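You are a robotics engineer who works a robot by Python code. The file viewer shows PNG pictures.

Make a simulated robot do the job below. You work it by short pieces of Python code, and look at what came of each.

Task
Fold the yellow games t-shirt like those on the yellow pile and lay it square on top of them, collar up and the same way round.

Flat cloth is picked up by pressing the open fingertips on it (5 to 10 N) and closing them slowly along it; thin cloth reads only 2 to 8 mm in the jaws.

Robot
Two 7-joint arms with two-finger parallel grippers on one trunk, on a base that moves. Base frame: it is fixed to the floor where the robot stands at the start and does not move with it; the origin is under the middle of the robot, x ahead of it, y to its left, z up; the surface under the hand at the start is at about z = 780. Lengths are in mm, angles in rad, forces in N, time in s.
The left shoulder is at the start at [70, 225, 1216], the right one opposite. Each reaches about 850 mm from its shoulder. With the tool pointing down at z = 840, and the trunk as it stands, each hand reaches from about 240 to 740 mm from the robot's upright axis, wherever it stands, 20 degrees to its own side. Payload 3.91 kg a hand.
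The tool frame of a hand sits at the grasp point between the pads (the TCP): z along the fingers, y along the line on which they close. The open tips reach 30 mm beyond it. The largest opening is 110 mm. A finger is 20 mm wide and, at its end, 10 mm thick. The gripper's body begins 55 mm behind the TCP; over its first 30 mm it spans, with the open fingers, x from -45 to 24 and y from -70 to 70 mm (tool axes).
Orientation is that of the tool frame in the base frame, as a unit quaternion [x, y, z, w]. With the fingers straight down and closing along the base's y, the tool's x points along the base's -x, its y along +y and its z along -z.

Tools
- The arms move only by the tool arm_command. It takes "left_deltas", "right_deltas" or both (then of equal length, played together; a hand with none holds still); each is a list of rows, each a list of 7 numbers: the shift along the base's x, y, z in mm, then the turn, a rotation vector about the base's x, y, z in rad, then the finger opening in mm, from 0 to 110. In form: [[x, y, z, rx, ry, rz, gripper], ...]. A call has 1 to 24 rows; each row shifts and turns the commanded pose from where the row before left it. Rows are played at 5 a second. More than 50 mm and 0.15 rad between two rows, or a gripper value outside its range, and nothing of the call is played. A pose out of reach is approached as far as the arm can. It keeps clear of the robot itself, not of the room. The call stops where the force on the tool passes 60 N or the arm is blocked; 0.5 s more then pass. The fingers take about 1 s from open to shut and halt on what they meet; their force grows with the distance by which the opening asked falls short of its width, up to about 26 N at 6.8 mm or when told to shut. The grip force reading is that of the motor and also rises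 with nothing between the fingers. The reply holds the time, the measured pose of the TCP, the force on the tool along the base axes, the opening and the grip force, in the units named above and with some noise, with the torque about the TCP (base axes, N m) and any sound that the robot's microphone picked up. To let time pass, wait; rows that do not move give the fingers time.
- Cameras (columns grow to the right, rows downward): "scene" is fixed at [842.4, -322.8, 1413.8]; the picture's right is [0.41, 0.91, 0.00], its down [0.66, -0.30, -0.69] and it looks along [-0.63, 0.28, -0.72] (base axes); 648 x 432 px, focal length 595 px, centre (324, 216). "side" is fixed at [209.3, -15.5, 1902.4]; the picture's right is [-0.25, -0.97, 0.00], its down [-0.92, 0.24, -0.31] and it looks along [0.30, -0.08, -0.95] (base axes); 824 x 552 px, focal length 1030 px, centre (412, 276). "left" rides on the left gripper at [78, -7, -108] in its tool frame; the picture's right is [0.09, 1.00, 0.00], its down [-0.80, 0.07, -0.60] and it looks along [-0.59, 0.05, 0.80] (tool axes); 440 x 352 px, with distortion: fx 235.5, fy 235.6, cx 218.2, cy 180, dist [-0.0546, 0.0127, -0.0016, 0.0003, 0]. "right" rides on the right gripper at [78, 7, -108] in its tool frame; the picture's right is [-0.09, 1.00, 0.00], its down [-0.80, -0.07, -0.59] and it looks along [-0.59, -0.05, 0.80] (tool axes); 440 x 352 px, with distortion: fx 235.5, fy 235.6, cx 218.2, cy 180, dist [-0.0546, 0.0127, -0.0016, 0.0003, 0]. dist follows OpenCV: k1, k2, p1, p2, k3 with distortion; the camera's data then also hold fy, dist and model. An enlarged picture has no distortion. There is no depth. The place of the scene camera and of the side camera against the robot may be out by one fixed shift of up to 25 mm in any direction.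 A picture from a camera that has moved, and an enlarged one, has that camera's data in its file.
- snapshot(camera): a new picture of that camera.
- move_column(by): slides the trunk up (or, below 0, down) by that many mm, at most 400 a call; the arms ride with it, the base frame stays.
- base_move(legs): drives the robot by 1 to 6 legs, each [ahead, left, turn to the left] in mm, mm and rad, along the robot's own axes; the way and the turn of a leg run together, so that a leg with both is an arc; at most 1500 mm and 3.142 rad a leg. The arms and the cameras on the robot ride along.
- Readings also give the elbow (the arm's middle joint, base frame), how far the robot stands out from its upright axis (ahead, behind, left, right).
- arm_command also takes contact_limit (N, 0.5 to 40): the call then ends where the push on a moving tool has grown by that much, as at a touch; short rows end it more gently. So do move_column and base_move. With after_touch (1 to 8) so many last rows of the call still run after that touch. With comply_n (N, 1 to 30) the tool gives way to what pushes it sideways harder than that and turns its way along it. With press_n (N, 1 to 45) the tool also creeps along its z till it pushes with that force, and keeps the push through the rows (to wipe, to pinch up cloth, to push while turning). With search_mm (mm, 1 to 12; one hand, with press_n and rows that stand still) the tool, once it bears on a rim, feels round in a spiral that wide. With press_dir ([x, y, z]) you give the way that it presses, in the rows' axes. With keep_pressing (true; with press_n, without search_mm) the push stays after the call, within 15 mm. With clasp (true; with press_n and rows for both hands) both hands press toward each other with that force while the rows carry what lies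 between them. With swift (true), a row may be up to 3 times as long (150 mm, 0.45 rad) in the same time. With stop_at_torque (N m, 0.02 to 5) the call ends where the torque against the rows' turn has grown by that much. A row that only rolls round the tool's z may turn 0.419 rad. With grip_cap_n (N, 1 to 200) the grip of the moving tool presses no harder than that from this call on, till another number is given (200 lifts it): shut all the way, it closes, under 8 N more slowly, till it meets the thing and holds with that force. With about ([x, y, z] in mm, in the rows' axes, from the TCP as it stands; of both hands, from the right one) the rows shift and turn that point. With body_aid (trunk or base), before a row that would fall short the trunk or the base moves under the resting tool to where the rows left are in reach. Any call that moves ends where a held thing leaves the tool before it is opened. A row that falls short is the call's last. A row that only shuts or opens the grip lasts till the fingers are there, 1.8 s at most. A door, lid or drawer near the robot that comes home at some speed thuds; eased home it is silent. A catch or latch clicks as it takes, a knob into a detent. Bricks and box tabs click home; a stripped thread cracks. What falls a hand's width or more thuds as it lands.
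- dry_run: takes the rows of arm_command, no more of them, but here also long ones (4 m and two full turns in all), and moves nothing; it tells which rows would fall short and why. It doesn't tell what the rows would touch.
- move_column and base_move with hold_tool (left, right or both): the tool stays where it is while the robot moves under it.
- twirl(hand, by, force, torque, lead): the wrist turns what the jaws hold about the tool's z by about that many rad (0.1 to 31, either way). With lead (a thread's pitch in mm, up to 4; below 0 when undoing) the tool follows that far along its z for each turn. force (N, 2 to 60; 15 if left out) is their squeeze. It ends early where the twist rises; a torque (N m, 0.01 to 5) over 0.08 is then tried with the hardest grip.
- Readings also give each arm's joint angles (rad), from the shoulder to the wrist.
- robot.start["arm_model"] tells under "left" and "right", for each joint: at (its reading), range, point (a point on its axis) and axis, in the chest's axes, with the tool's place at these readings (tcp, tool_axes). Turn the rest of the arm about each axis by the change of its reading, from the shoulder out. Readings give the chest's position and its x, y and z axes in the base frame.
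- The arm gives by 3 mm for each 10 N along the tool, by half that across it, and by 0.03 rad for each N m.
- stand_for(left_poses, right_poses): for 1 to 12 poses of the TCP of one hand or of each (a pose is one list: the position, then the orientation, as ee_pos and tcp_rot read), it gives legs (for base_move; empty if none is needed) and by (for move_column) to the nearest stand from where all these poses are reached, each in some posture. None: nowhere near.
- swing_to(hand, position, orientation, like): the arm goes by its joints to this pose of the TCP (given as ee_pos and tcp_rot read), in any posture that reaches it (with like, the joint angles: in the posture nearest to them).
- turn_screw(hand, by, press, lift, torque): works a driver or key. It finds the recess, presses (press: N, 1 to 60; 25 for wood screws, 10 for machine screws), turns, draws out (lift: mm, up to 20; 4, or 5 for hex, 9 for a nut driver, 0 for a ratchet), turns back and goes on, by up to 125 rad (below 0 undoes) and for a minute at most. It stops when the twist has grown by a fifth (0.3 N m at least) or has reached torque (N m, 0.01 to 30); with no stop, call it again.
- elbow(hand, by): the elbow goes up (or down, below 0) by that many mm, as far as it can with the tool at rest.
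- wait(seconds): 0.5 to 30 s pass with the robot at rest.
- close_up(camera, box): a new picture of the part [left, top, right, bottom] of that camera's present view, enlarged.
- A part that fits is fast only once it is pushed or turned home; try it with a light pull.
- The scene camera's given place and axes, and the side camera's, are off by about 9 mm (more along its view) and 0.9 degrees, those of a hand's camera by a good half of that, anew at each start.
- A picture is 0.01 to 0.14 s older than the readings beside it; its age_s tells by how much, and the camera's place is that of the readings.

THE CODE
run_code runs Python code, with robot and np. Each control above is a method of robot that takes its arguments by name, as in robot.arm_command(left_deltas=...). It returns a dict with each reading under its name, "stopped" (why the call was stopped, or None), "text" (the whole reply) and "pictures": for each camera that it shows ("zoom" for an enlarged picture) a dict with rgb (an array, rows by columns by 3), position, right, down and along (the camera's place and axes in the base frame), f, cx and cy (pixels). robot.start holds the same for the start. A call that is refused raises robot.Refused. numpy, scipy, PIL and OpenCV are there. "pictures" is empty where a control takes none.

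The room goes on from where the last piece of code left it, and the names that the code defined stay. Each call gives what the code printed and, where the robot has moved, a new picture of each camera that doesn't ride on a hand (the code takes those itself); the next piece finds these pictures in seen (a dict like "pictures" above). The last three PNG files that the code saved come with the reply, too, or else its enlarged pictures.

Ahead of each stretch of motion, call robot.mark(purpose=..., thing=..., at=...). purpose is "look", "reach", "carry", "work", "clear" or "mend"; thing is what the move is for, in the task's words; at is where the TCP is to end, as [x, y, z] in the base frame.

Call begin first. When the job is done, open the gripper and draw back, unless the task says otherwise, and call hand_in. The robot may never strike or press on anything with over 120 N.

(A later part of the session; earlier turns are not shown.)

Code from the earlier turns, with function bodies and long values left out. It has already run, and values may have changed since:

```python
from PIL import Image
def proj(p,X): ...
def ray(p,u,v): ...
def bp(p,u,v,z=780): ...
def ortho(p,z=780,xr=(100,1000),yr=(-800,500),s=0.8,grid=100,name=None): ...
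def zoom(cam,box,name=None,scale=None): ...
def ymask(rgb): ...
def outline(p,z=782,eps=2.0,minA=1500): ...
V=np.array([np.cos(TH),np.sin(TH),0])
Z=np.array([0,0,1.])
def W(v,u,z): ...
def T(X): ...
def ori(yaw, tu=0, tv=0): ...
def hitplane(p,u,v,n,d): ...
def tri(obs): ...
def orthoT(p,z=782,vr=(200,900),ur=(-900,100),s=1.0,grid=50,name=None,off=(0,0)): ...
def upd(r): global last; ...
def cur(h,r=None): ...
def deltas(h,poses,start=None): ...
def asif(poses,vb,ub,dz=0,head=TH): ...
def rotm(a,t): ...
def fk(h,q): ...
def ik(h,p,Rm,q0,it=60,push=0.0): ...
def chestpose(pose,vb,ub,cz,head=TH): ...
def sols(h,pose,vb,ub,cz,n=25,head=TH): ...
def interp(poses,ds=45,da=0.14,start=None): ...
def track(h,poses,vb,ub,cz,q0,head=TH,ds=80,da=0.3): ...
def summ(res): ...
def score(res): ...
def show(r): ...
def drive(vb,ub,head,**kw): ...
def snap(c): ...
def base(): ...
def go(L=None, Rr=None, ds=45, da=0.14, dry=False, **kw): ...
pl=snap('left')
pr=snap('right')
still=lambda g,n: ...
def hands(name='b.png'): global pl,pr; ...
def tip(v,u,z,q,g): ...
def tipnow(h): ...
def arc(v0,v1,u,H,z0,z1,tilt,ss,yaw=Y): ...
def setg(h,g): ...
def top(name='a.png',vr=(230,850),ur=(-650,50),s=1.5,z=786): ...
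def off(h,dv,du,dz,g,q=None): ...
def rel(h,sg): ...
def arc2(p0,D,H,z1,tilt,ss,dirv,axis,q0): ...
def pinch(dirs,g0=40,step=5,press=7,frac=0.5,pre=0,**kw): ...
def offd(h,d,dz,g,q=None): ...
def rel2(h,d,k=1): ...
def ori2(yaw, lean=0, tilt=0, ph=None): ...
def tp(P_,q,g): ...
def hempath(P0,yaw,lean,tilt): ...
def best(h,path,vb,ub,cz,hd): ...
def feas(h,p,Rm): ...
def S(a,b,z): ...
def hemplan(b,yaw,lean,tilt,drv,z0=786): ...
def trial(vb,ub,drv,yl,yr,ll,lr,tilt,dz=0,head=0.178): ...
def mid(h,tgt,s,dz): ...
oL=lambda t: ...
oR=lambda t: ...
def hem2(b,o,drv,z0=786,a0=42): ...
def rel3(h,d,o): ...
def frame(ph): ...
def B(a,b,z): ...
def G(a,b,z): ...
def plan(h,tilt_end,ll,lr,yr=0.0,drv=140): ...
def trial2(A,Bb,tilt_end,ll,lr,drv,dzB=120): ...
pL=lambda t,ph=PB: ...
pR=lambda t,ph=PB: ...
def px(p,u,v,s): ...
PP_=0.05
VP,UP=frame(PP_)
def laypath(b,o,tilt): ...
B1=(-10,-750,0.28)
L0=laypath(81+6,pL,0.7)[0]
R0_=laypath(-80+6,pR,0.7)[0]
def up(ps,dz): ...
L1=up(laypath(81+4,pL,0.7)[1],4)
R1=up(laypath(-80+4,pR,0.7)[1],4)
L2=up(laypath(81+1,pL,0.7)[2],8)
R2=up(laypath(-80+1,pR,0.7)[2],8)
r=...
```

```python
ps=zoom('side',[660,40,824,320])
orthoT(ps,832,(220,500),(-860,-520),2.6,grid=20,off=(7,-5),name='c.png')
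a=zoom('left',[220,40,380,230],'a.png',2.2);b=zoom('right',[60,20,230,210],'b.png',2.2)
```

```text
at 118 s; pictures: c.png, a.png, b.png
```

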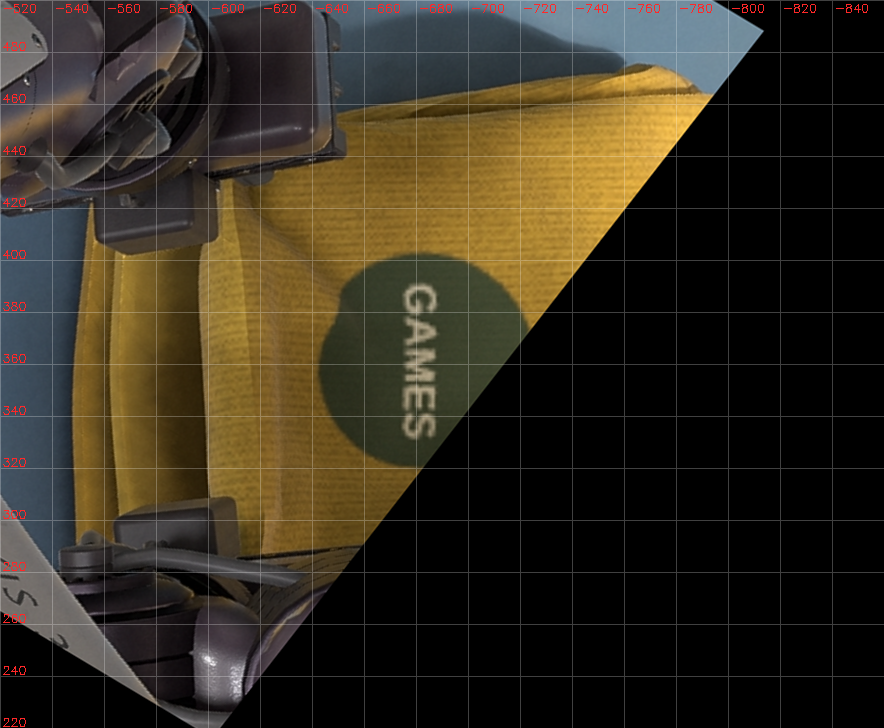

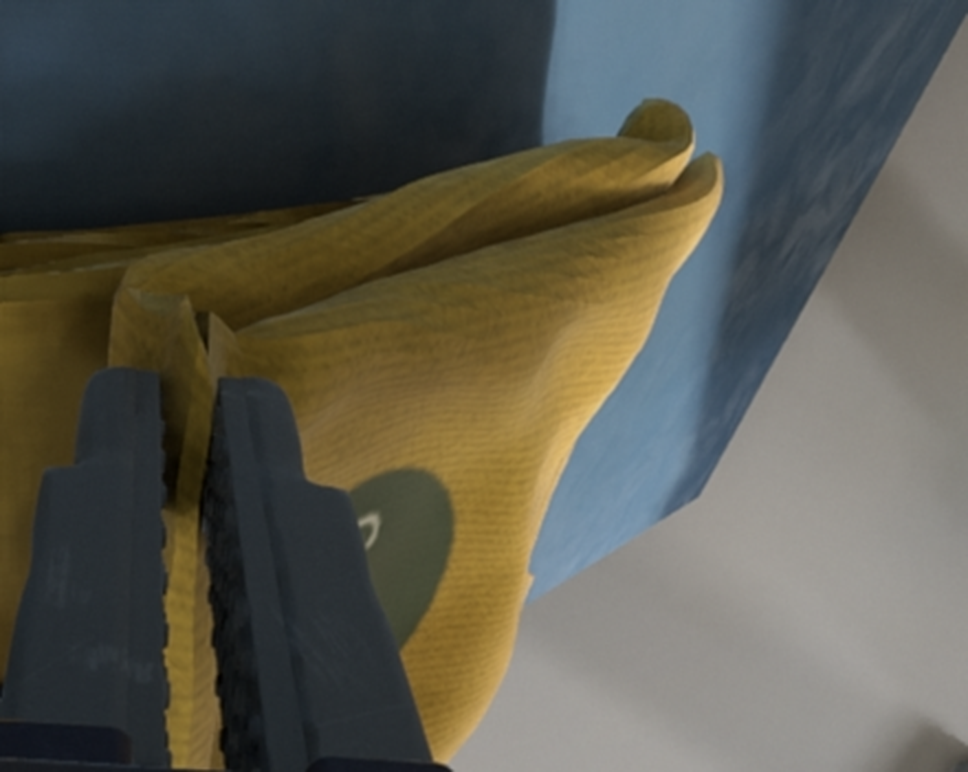

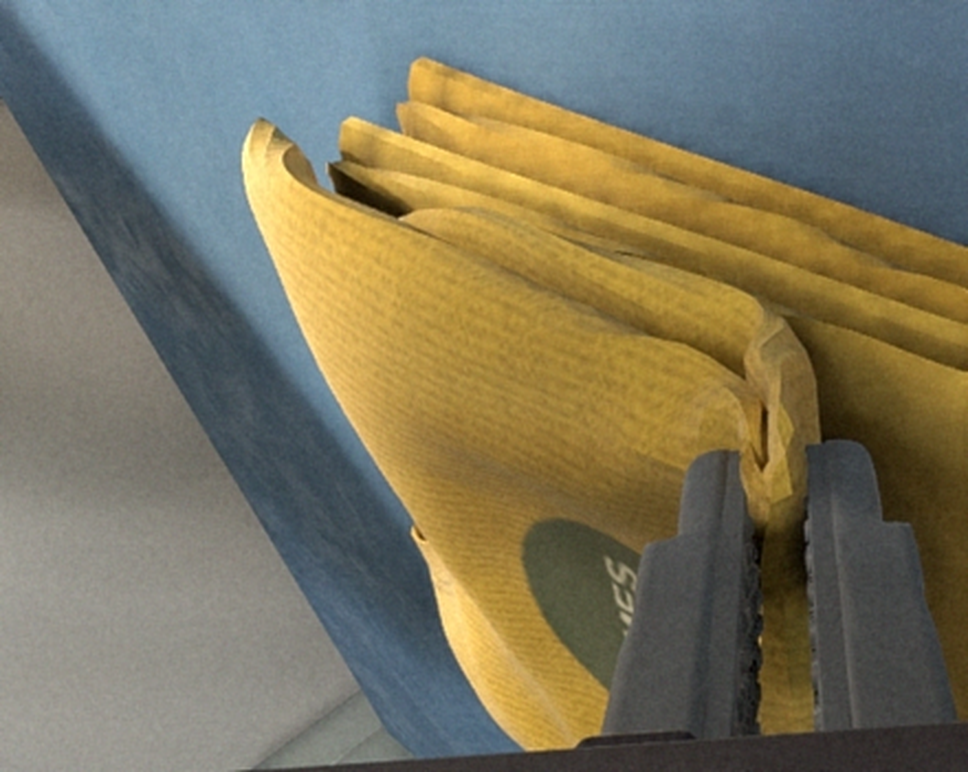

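```python
setg('left',0);setg('right',0)
L3=[tp(G(-26,81,846),pL(0.72,PP_),0),tp(G(-18,81,843),pL(0.75,PP_),0),tp(G(-13,81,839),pL(0.78,PP_),0)]
R3=[tp(G(-26,-80,846),pR(0.72,PP_),0),tp(G(-18,-80,843),pR(0.75,PP_),0),tp(G(-13,-80,839),pR(0.78,PP_),0)]
r=go(L=L3,Rr=R3,dry=True)
if 'every row' in r['text']:
    r=go(L=L3,Rr=R3)
    print(tipnow('left'),tipnow('right'));hands()
    ps=zoom('side',[660,40,824,320])
    orthoT(ps,832,(220,500),(-860,-520),2.6,grid=20,off=(7,-5),name='c.png')
    a=zoom('left',[220,40,380,230]);b=zoom('right',[60,20,230,210])
    Image.fromarray(np.hstack([a['rgb'],b['rgb']])).resize((1540,616),Image.LANCZOS).save('a.png')
```

```text
dry 3 every row is in reach
t=119.1 stopped=None
 left: vuz=[ 433.7 -555.4  860.1] F=[-0.3 -1.7  1.4] open=7.0 gf=14.2 q=[0.965, 0.415, -2.035, 1.159, -0.164, 0.307, -0.749]
 right: vuz=[ 268.7 -563.2  860.7] F=[-1.6 -2.  -0.9] open=7.5 gf=19.0 q=[0.29, -0.059, -1.45, 1.061, -0.274, -1.883, 1.52]
[ 433.93 -576.4   838.69] [ 274.78 -583.8   839.71]
at 119 s; pictures: scene, side, b.png, c.png, a.png
```

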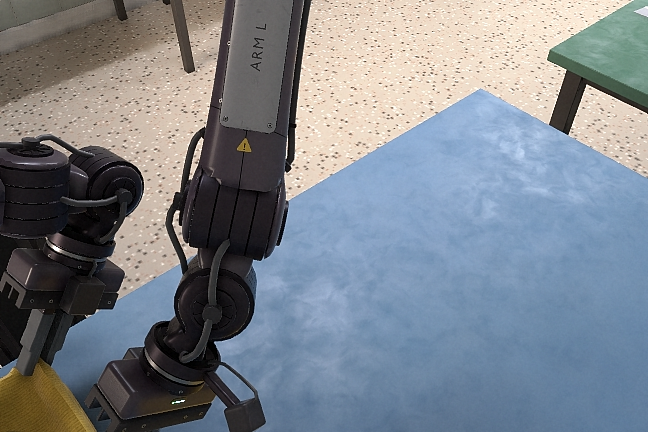

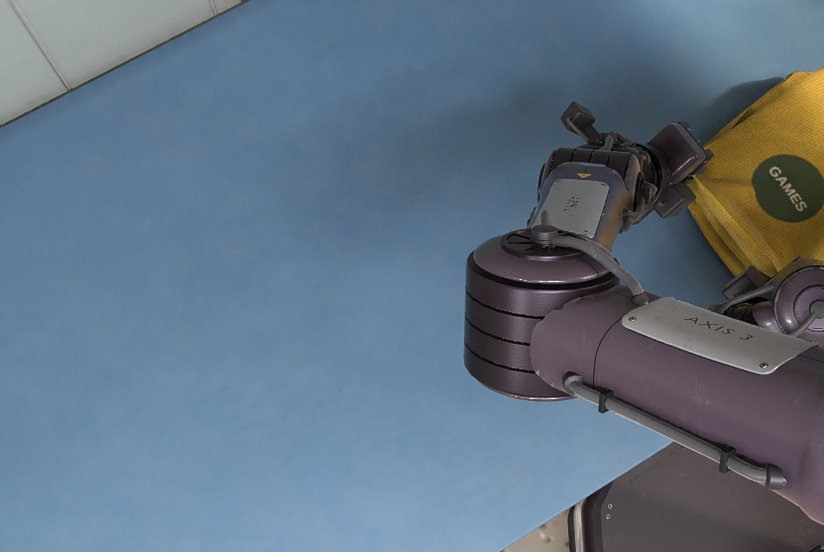

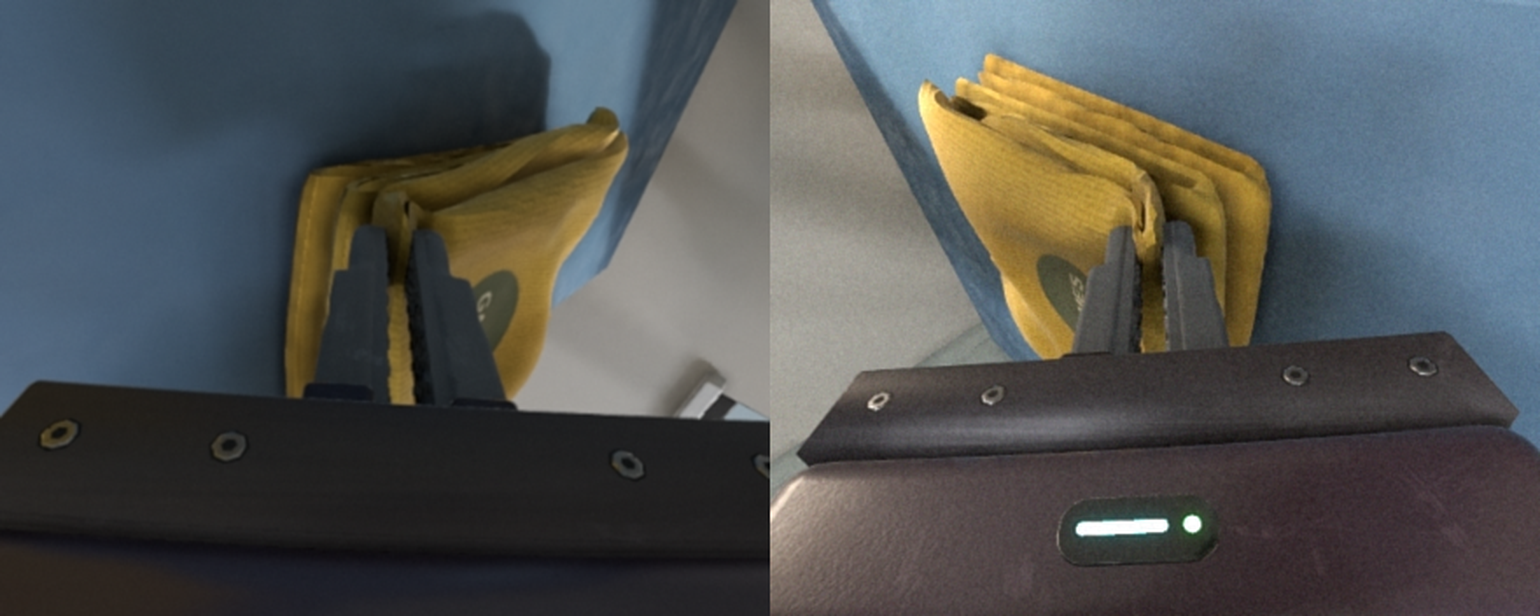

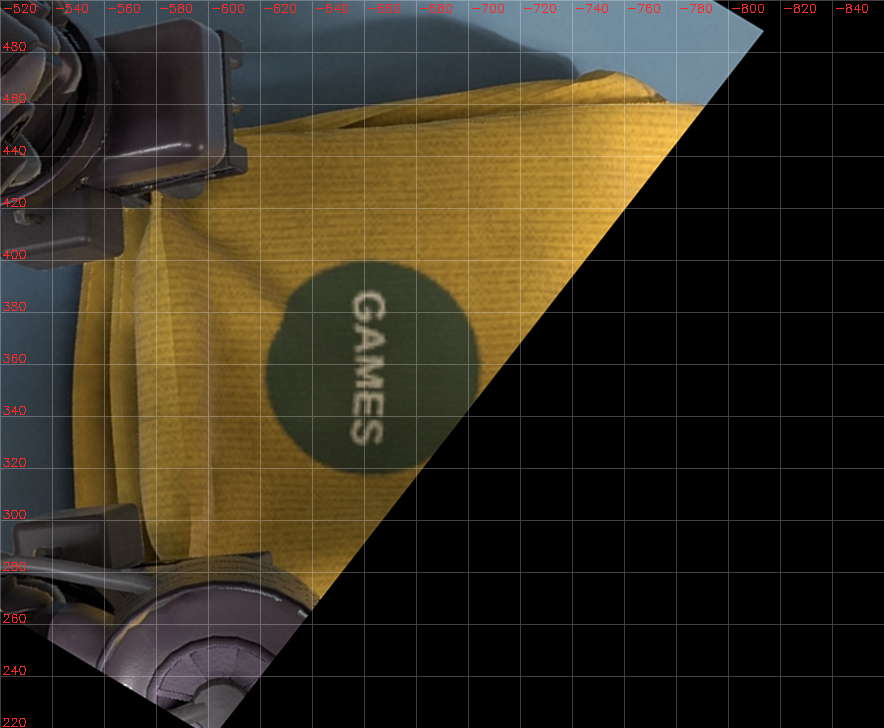

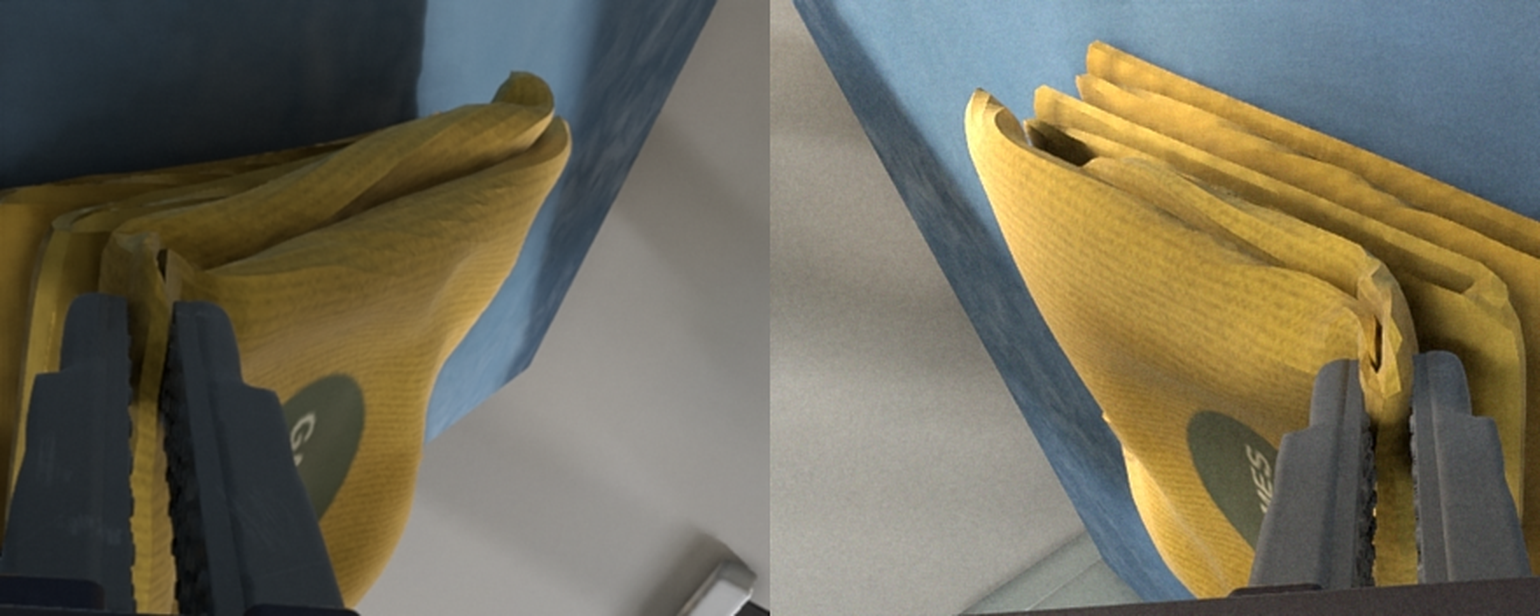

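```python
setg('left',0);setg('right',0)
def rel4(h,o):
    d=UP
    return [offd(h,d*1,0,20),offd(h,d*2,0,20),offd(h,d*3,0,20),offd(h,d*11,-1,20),offd(h,d*21,0,20),offd(h,d*31,5,22),offd(h,d*36,25,30,o(0.68,PP_)),offd(h,d*30,62,45,o(0.54,PP_)),offd(h,d*18,102,60,o(0.40,PP_)),offd(h,d*4,142,75,o(0.26,PP_)),offd(h,d*-8,175,90,o(0.12,PP_))]
Lw=rel4('left',pL);Rw=rel4('right',pR)
r=go(L=Lw,Rr=Rw,dry=True,da=0.148)
if 'every row' in r['text']:
    robot.mark(purpose='clear',thing='let go of the folded yellow games t-shirt on the pile',at=Rw[-1][0].tolist())
    r=go(L=Lw,Rr=Rw,da=0.148)
    print(tipnow('left'),tipnow('right'));hands()
    ps=zoom('side',[660,40,824,320])
    orthoT(ps,832,(220,500),(-860,-520),2.6,grid=20,off=(7,-5),name='c.png')
    a=orthoT(pl,832,(200,520),(-900,-500),1.8,grid=20);b=orthoT(pr,832,(200,520),(-900,-500),1.8,grid=20)
    Image.fromarray(np.hstack([a,b])).save('a.png')
```

```text
dry 11 right hand would fall short: row 5, 6 (row 5: the arm would meet the robot's body; short by 9.0 mm and 0.0 rad; another posture of the arm reaches the last pose; with body_aid the robot looks for a place from which the rows are in reach)
at 119 s; pictures: scene, side
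```

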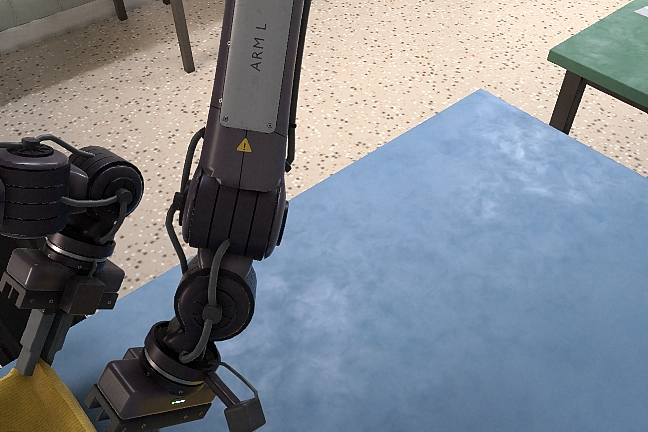

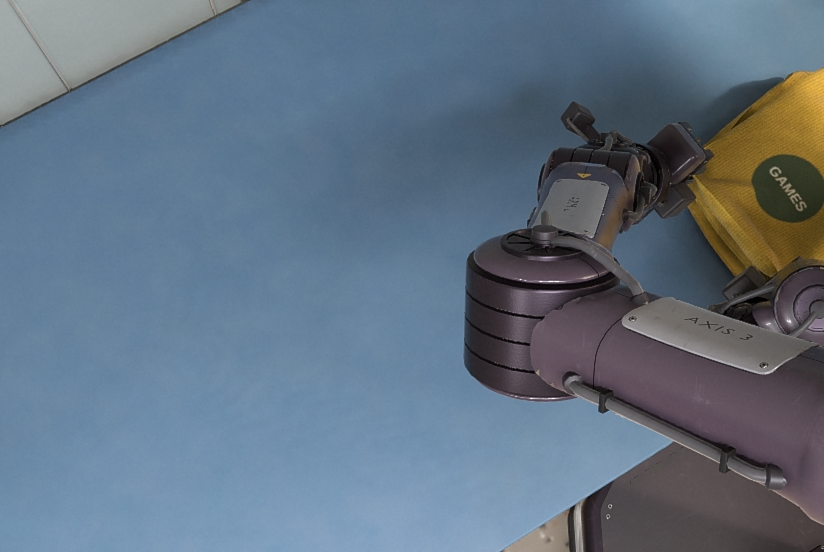

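```python
setg('left',0);setg('right',0)
def rel4(h,o,dv):
    d=UP
    return [offd(h,d*1,0,20),offd(h,d*2,0,20),offd(h,d*3,0,20),offd(h,d*11,0,20,o(0.74,PP_)),offd(h,d*19,3,20,o(0.68,PP_)),offd(h,d*26,8,22,o(0.62,PP_)),offd(h,d*29,28,30,o(0.52,PP_)),offd(h,d*20+V*dv*0.2,65,45,o(0.40,PP_)),offd(h,d*0+V*dv*0.4,103,65,o(0.28,PP_)),offd(h,d*-30+V*dv*0.6,135,85,o(0.15,PP_)),offd(h,d*-65+V*dv*0.8,160,100,o(0.05,PP_)),offd(h,d*-105+V*dv,175,110,o(0,PP_))]
Lw=rel4('left',pL,20);Rw=rel4('right',pR,-10)
r=go(L=Lw,Rr=Rw,dry=True,da=0.148,ds=49)
if 'every row' in r['text']:
    robot.mark(purpose='clear',thing='let go of the folded yellow games t-shirt on the pile',at=Rw[-1][0].tolist())
    r=go(L=Lw,Rr=Rw,da=0.148,ds=49)
    print(tipnow('left'),tipnow('right'));hands()
    ps=zoom('side',[660,40,824,320])
    orthoT(ps,832,(220,500),(-860,-520),2.6,grid=20,off=(7,-5),name='c.png')
    a=orthoT(pl,832,(200,520),(-900,-500),1.8,grid=20);b=orthoT(pr,832,(200,520),(-900,-500),1.8,grid=20)
    Image.fromarray(np.hstack([a,b])).save('a.png')
```

```text
dry 12 every row is in reach
t=123.4 stopped=None
 left: vuz=[ 458.9 -661.3 1035.2] F=[-1.8 -0.7 -0.7] open=109.9 gf=0.0 q=[1.471, -0.194, -1.96, 1.103, -1.201, 0.087, -0.19]
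 right: vuz=[ 264.2 -669.6 1035.6] F=[-0.2 -1.9 -1.3] open=109.9 gf=0.0 q=[-0.504, 0.419, -0.49, 2.368, -0.272, -1.59, 0.852]
[ 458.4  -661.29 1005.2 ] [ 269.14 -669.28 1006.01]
at 123 s; pictures: scene, side, b.png, c.png, a.png
```

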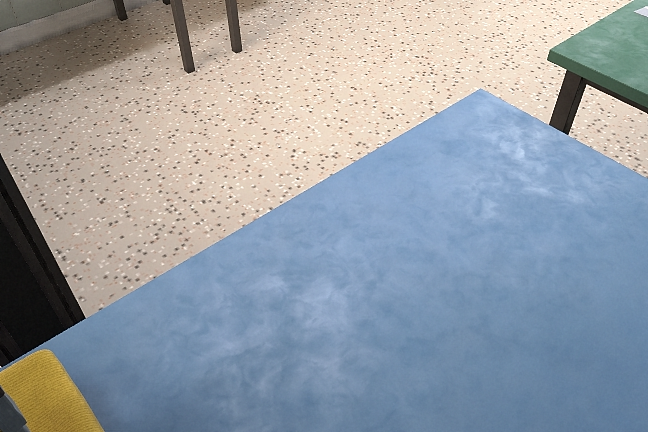

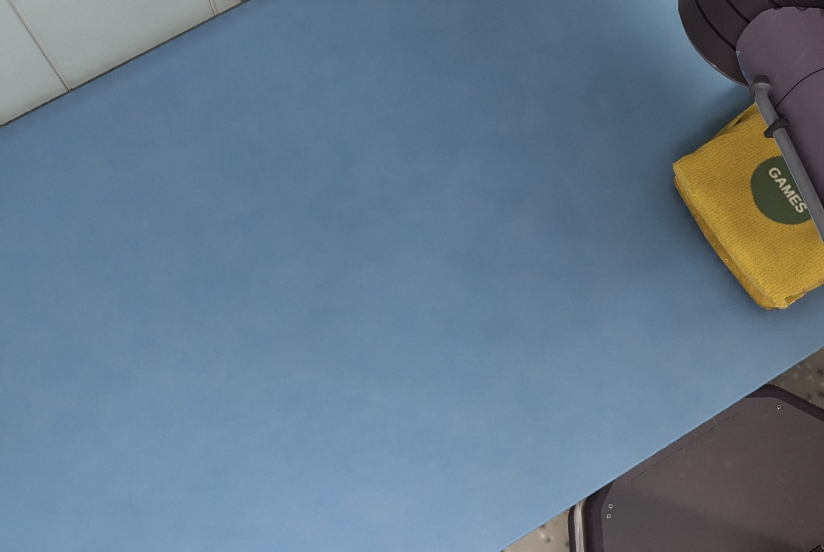

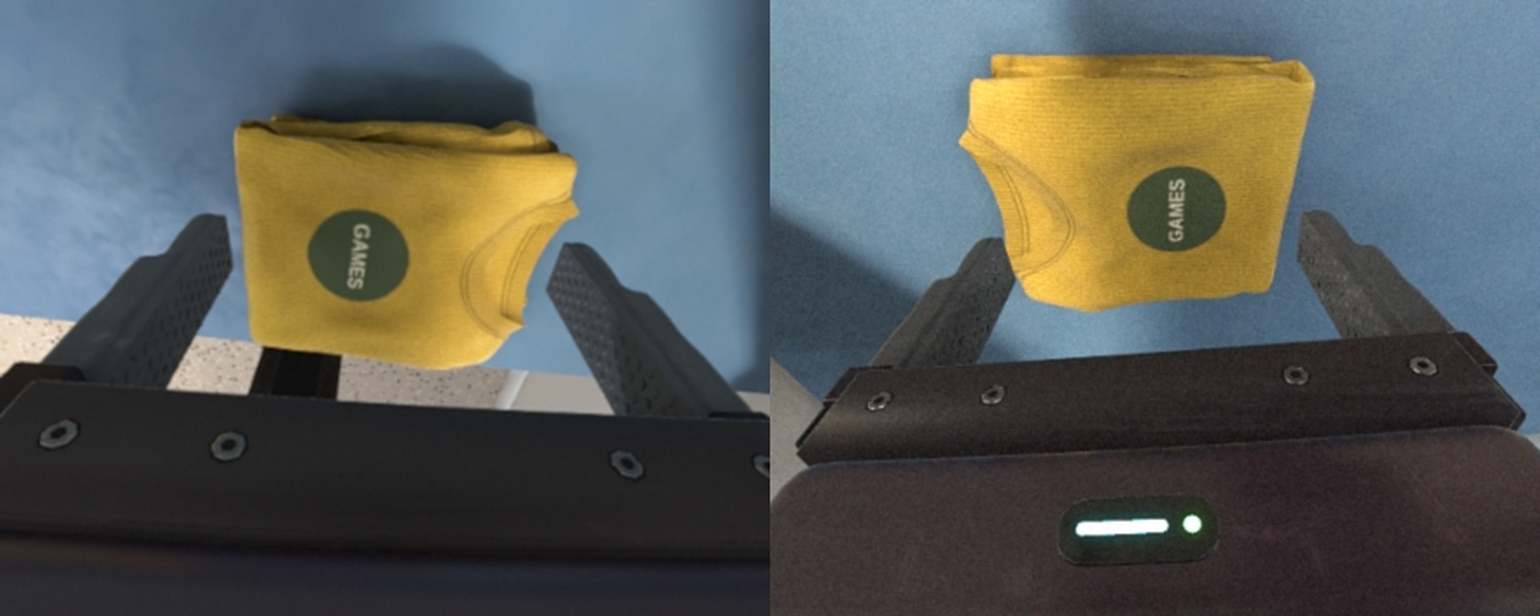

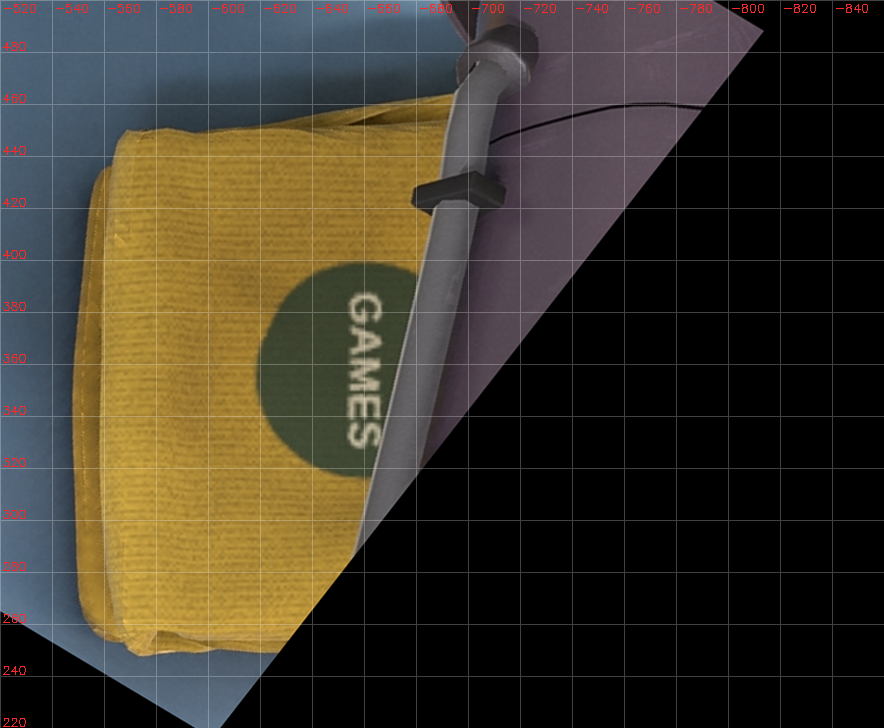

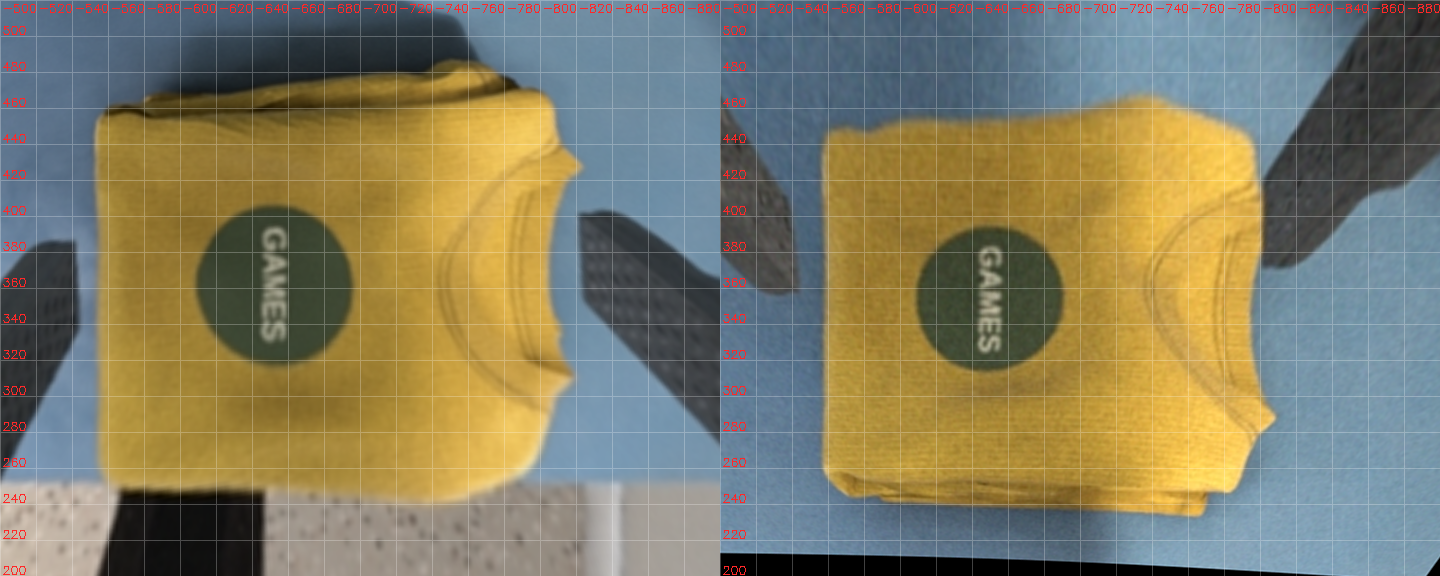

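```python
a=zoom('left',[120,50,345,225],'a.png',2.6);b=zoom('right',[95,15,325,190],'b.png',2.6)
c=zoom('scene',[0,330,130,432],'c.png',1.4)
for n,l,r_ in [('print',(359,255),(1176-770,208)),('collar near tip',(525,323),(959-770,143)),('neck front',(461,277),(1076-770,220))]:
    X,e=tri([(pl,l[0]/1.75,l[1]/1.75),(pr,r_[0]/1.75,r_[1]/1.75)]);print(n,T(X).round(),e)
```

```text
print [ 358. -651.  820.] [array([-1.5, -0.1]), array([-1.5,  0.2])]
collar near tip [ 299. -825.  810.] [array([-3.2, -1.1]), array([-4.2,  1.3])]
neck front [ 358. -738.  835.] [array([-3.6, -0.7]), array([-3.7,  1. ])]
at 123 s; pictures: a.png, b.png, c.png
```

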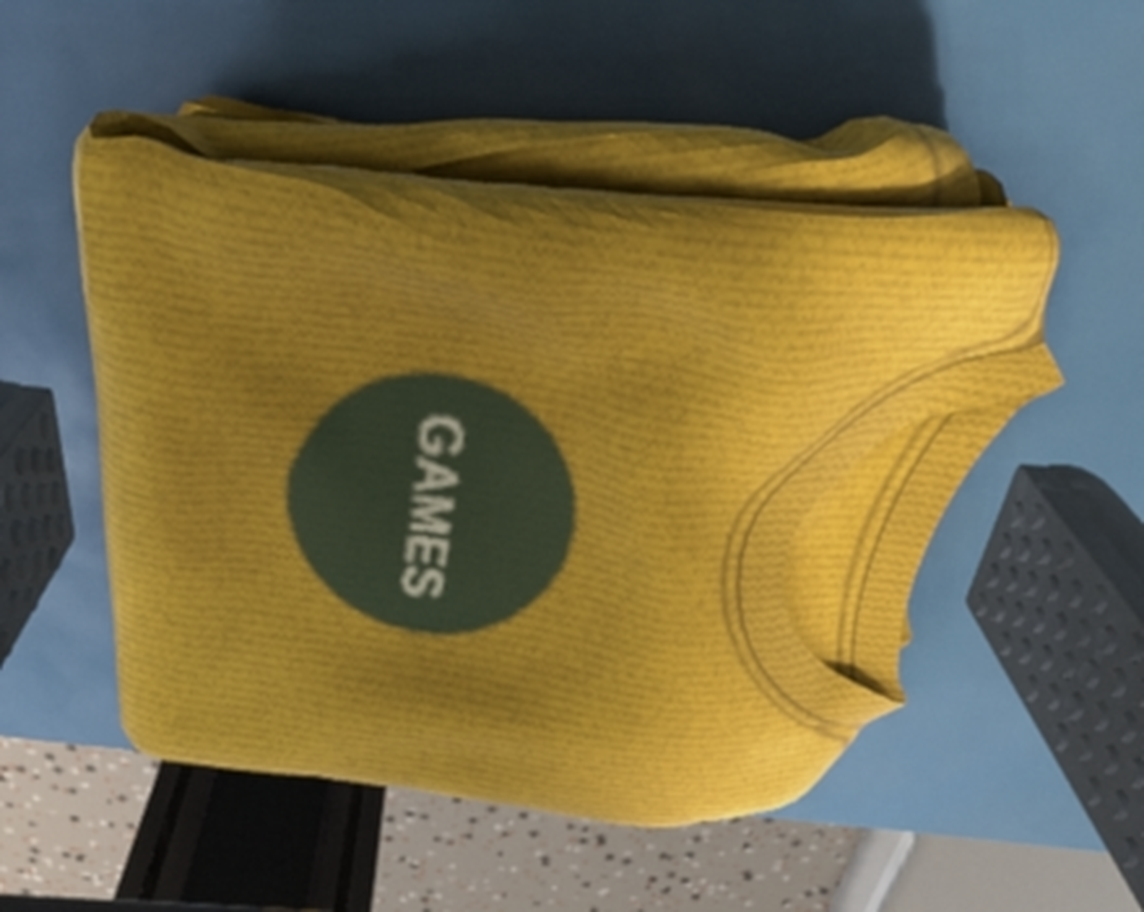

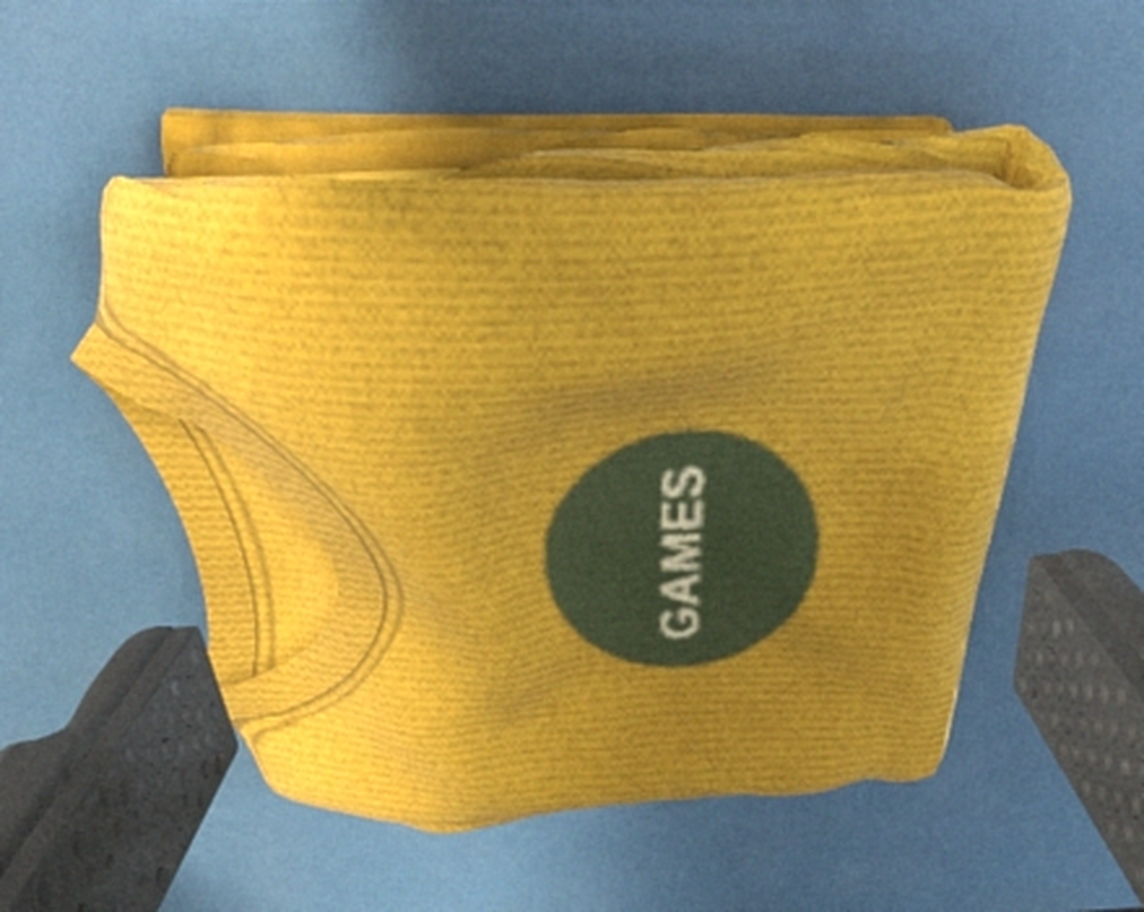

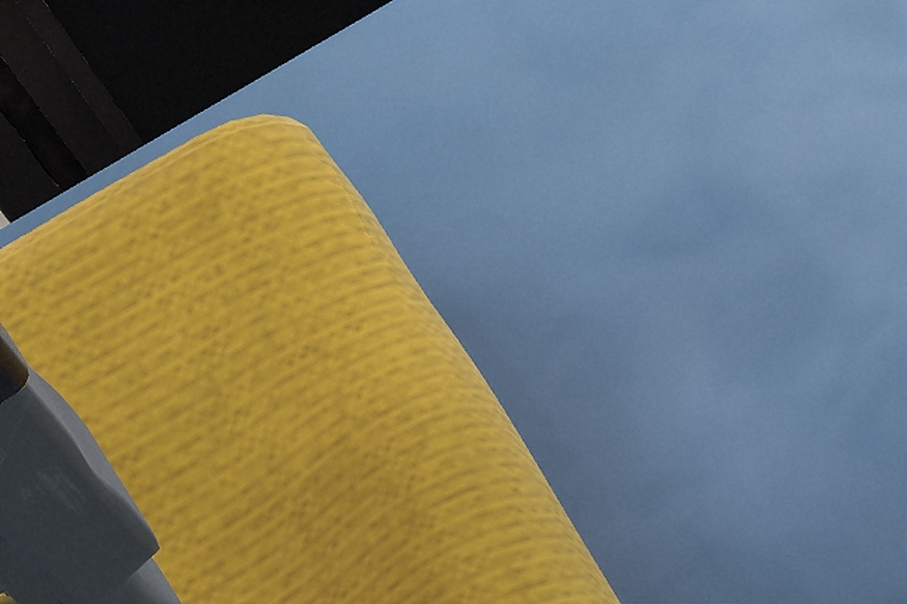

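```python
before=pl['rgb'].copy(),pr['rgb'].copy()
r=upd(robot.wait(seconds=3));show(r)
hands()
for b0,p in zip(before,(pl,pr)):
    m0,m1=ymask(b0),ymask(p['rgb']);print('overlap of yellow before and after',(m0&m1).sum()/(m0|m1).sum())
```

```text
t=126.4 stopped=None
 left: vuz=[ 458.1 -661.8 1035.4] F=[-2.1 -0.6 -0.5] open=109.9 gf=0.1 q=[1.471, -0.194, -1.96, 1.107, -1.201, 0.086, -0.188]
 right: vuz=[ 263.9 -670.1 1035.6] F=[-0.1 -1.9 -1.5] open=109.9 gf=0.1 q=[-0.506, 0.419, -0.489, 2.37, -0.272, -1.59, 0.85]
overlap of yellow before and after 0.985772156901492
overlap of yellow before and after 0.9951069481336502
at 126 s; pictures: scene, side, b.png
```

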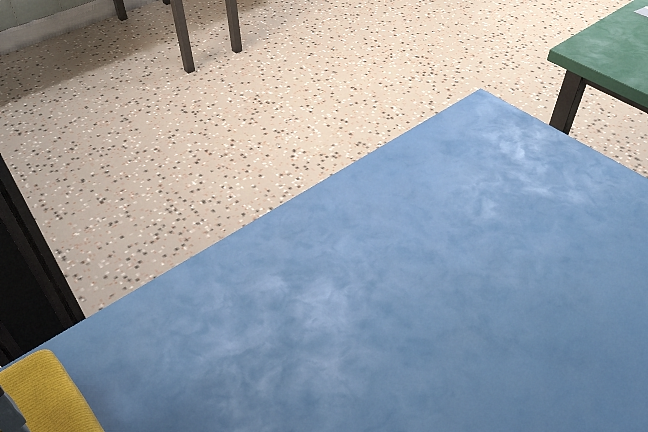

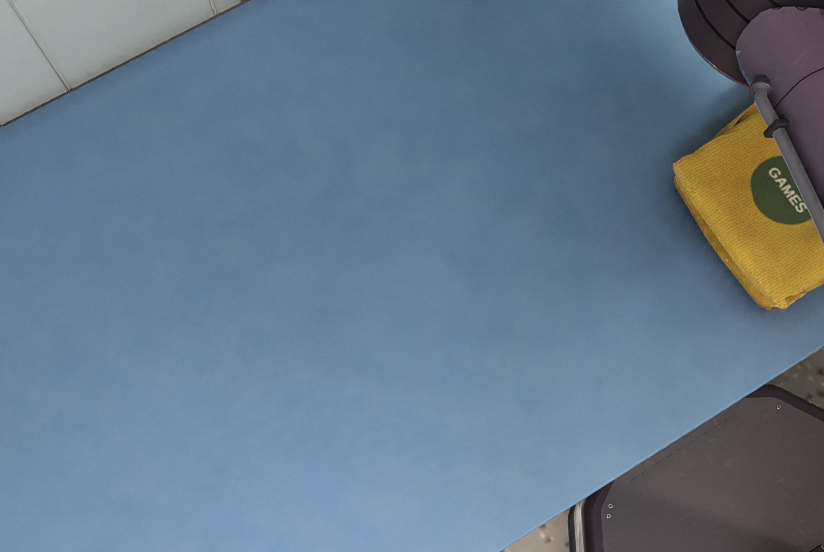

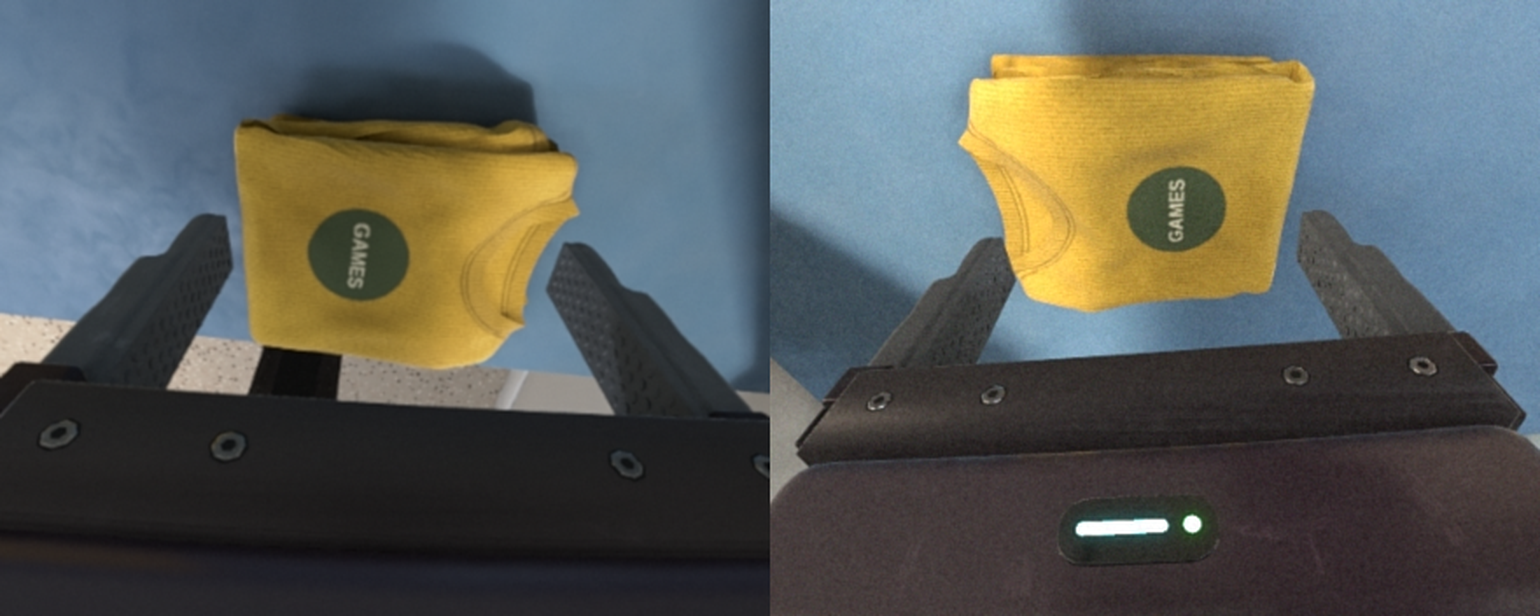

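Request:
hand_in()

```text
Handed in.
```

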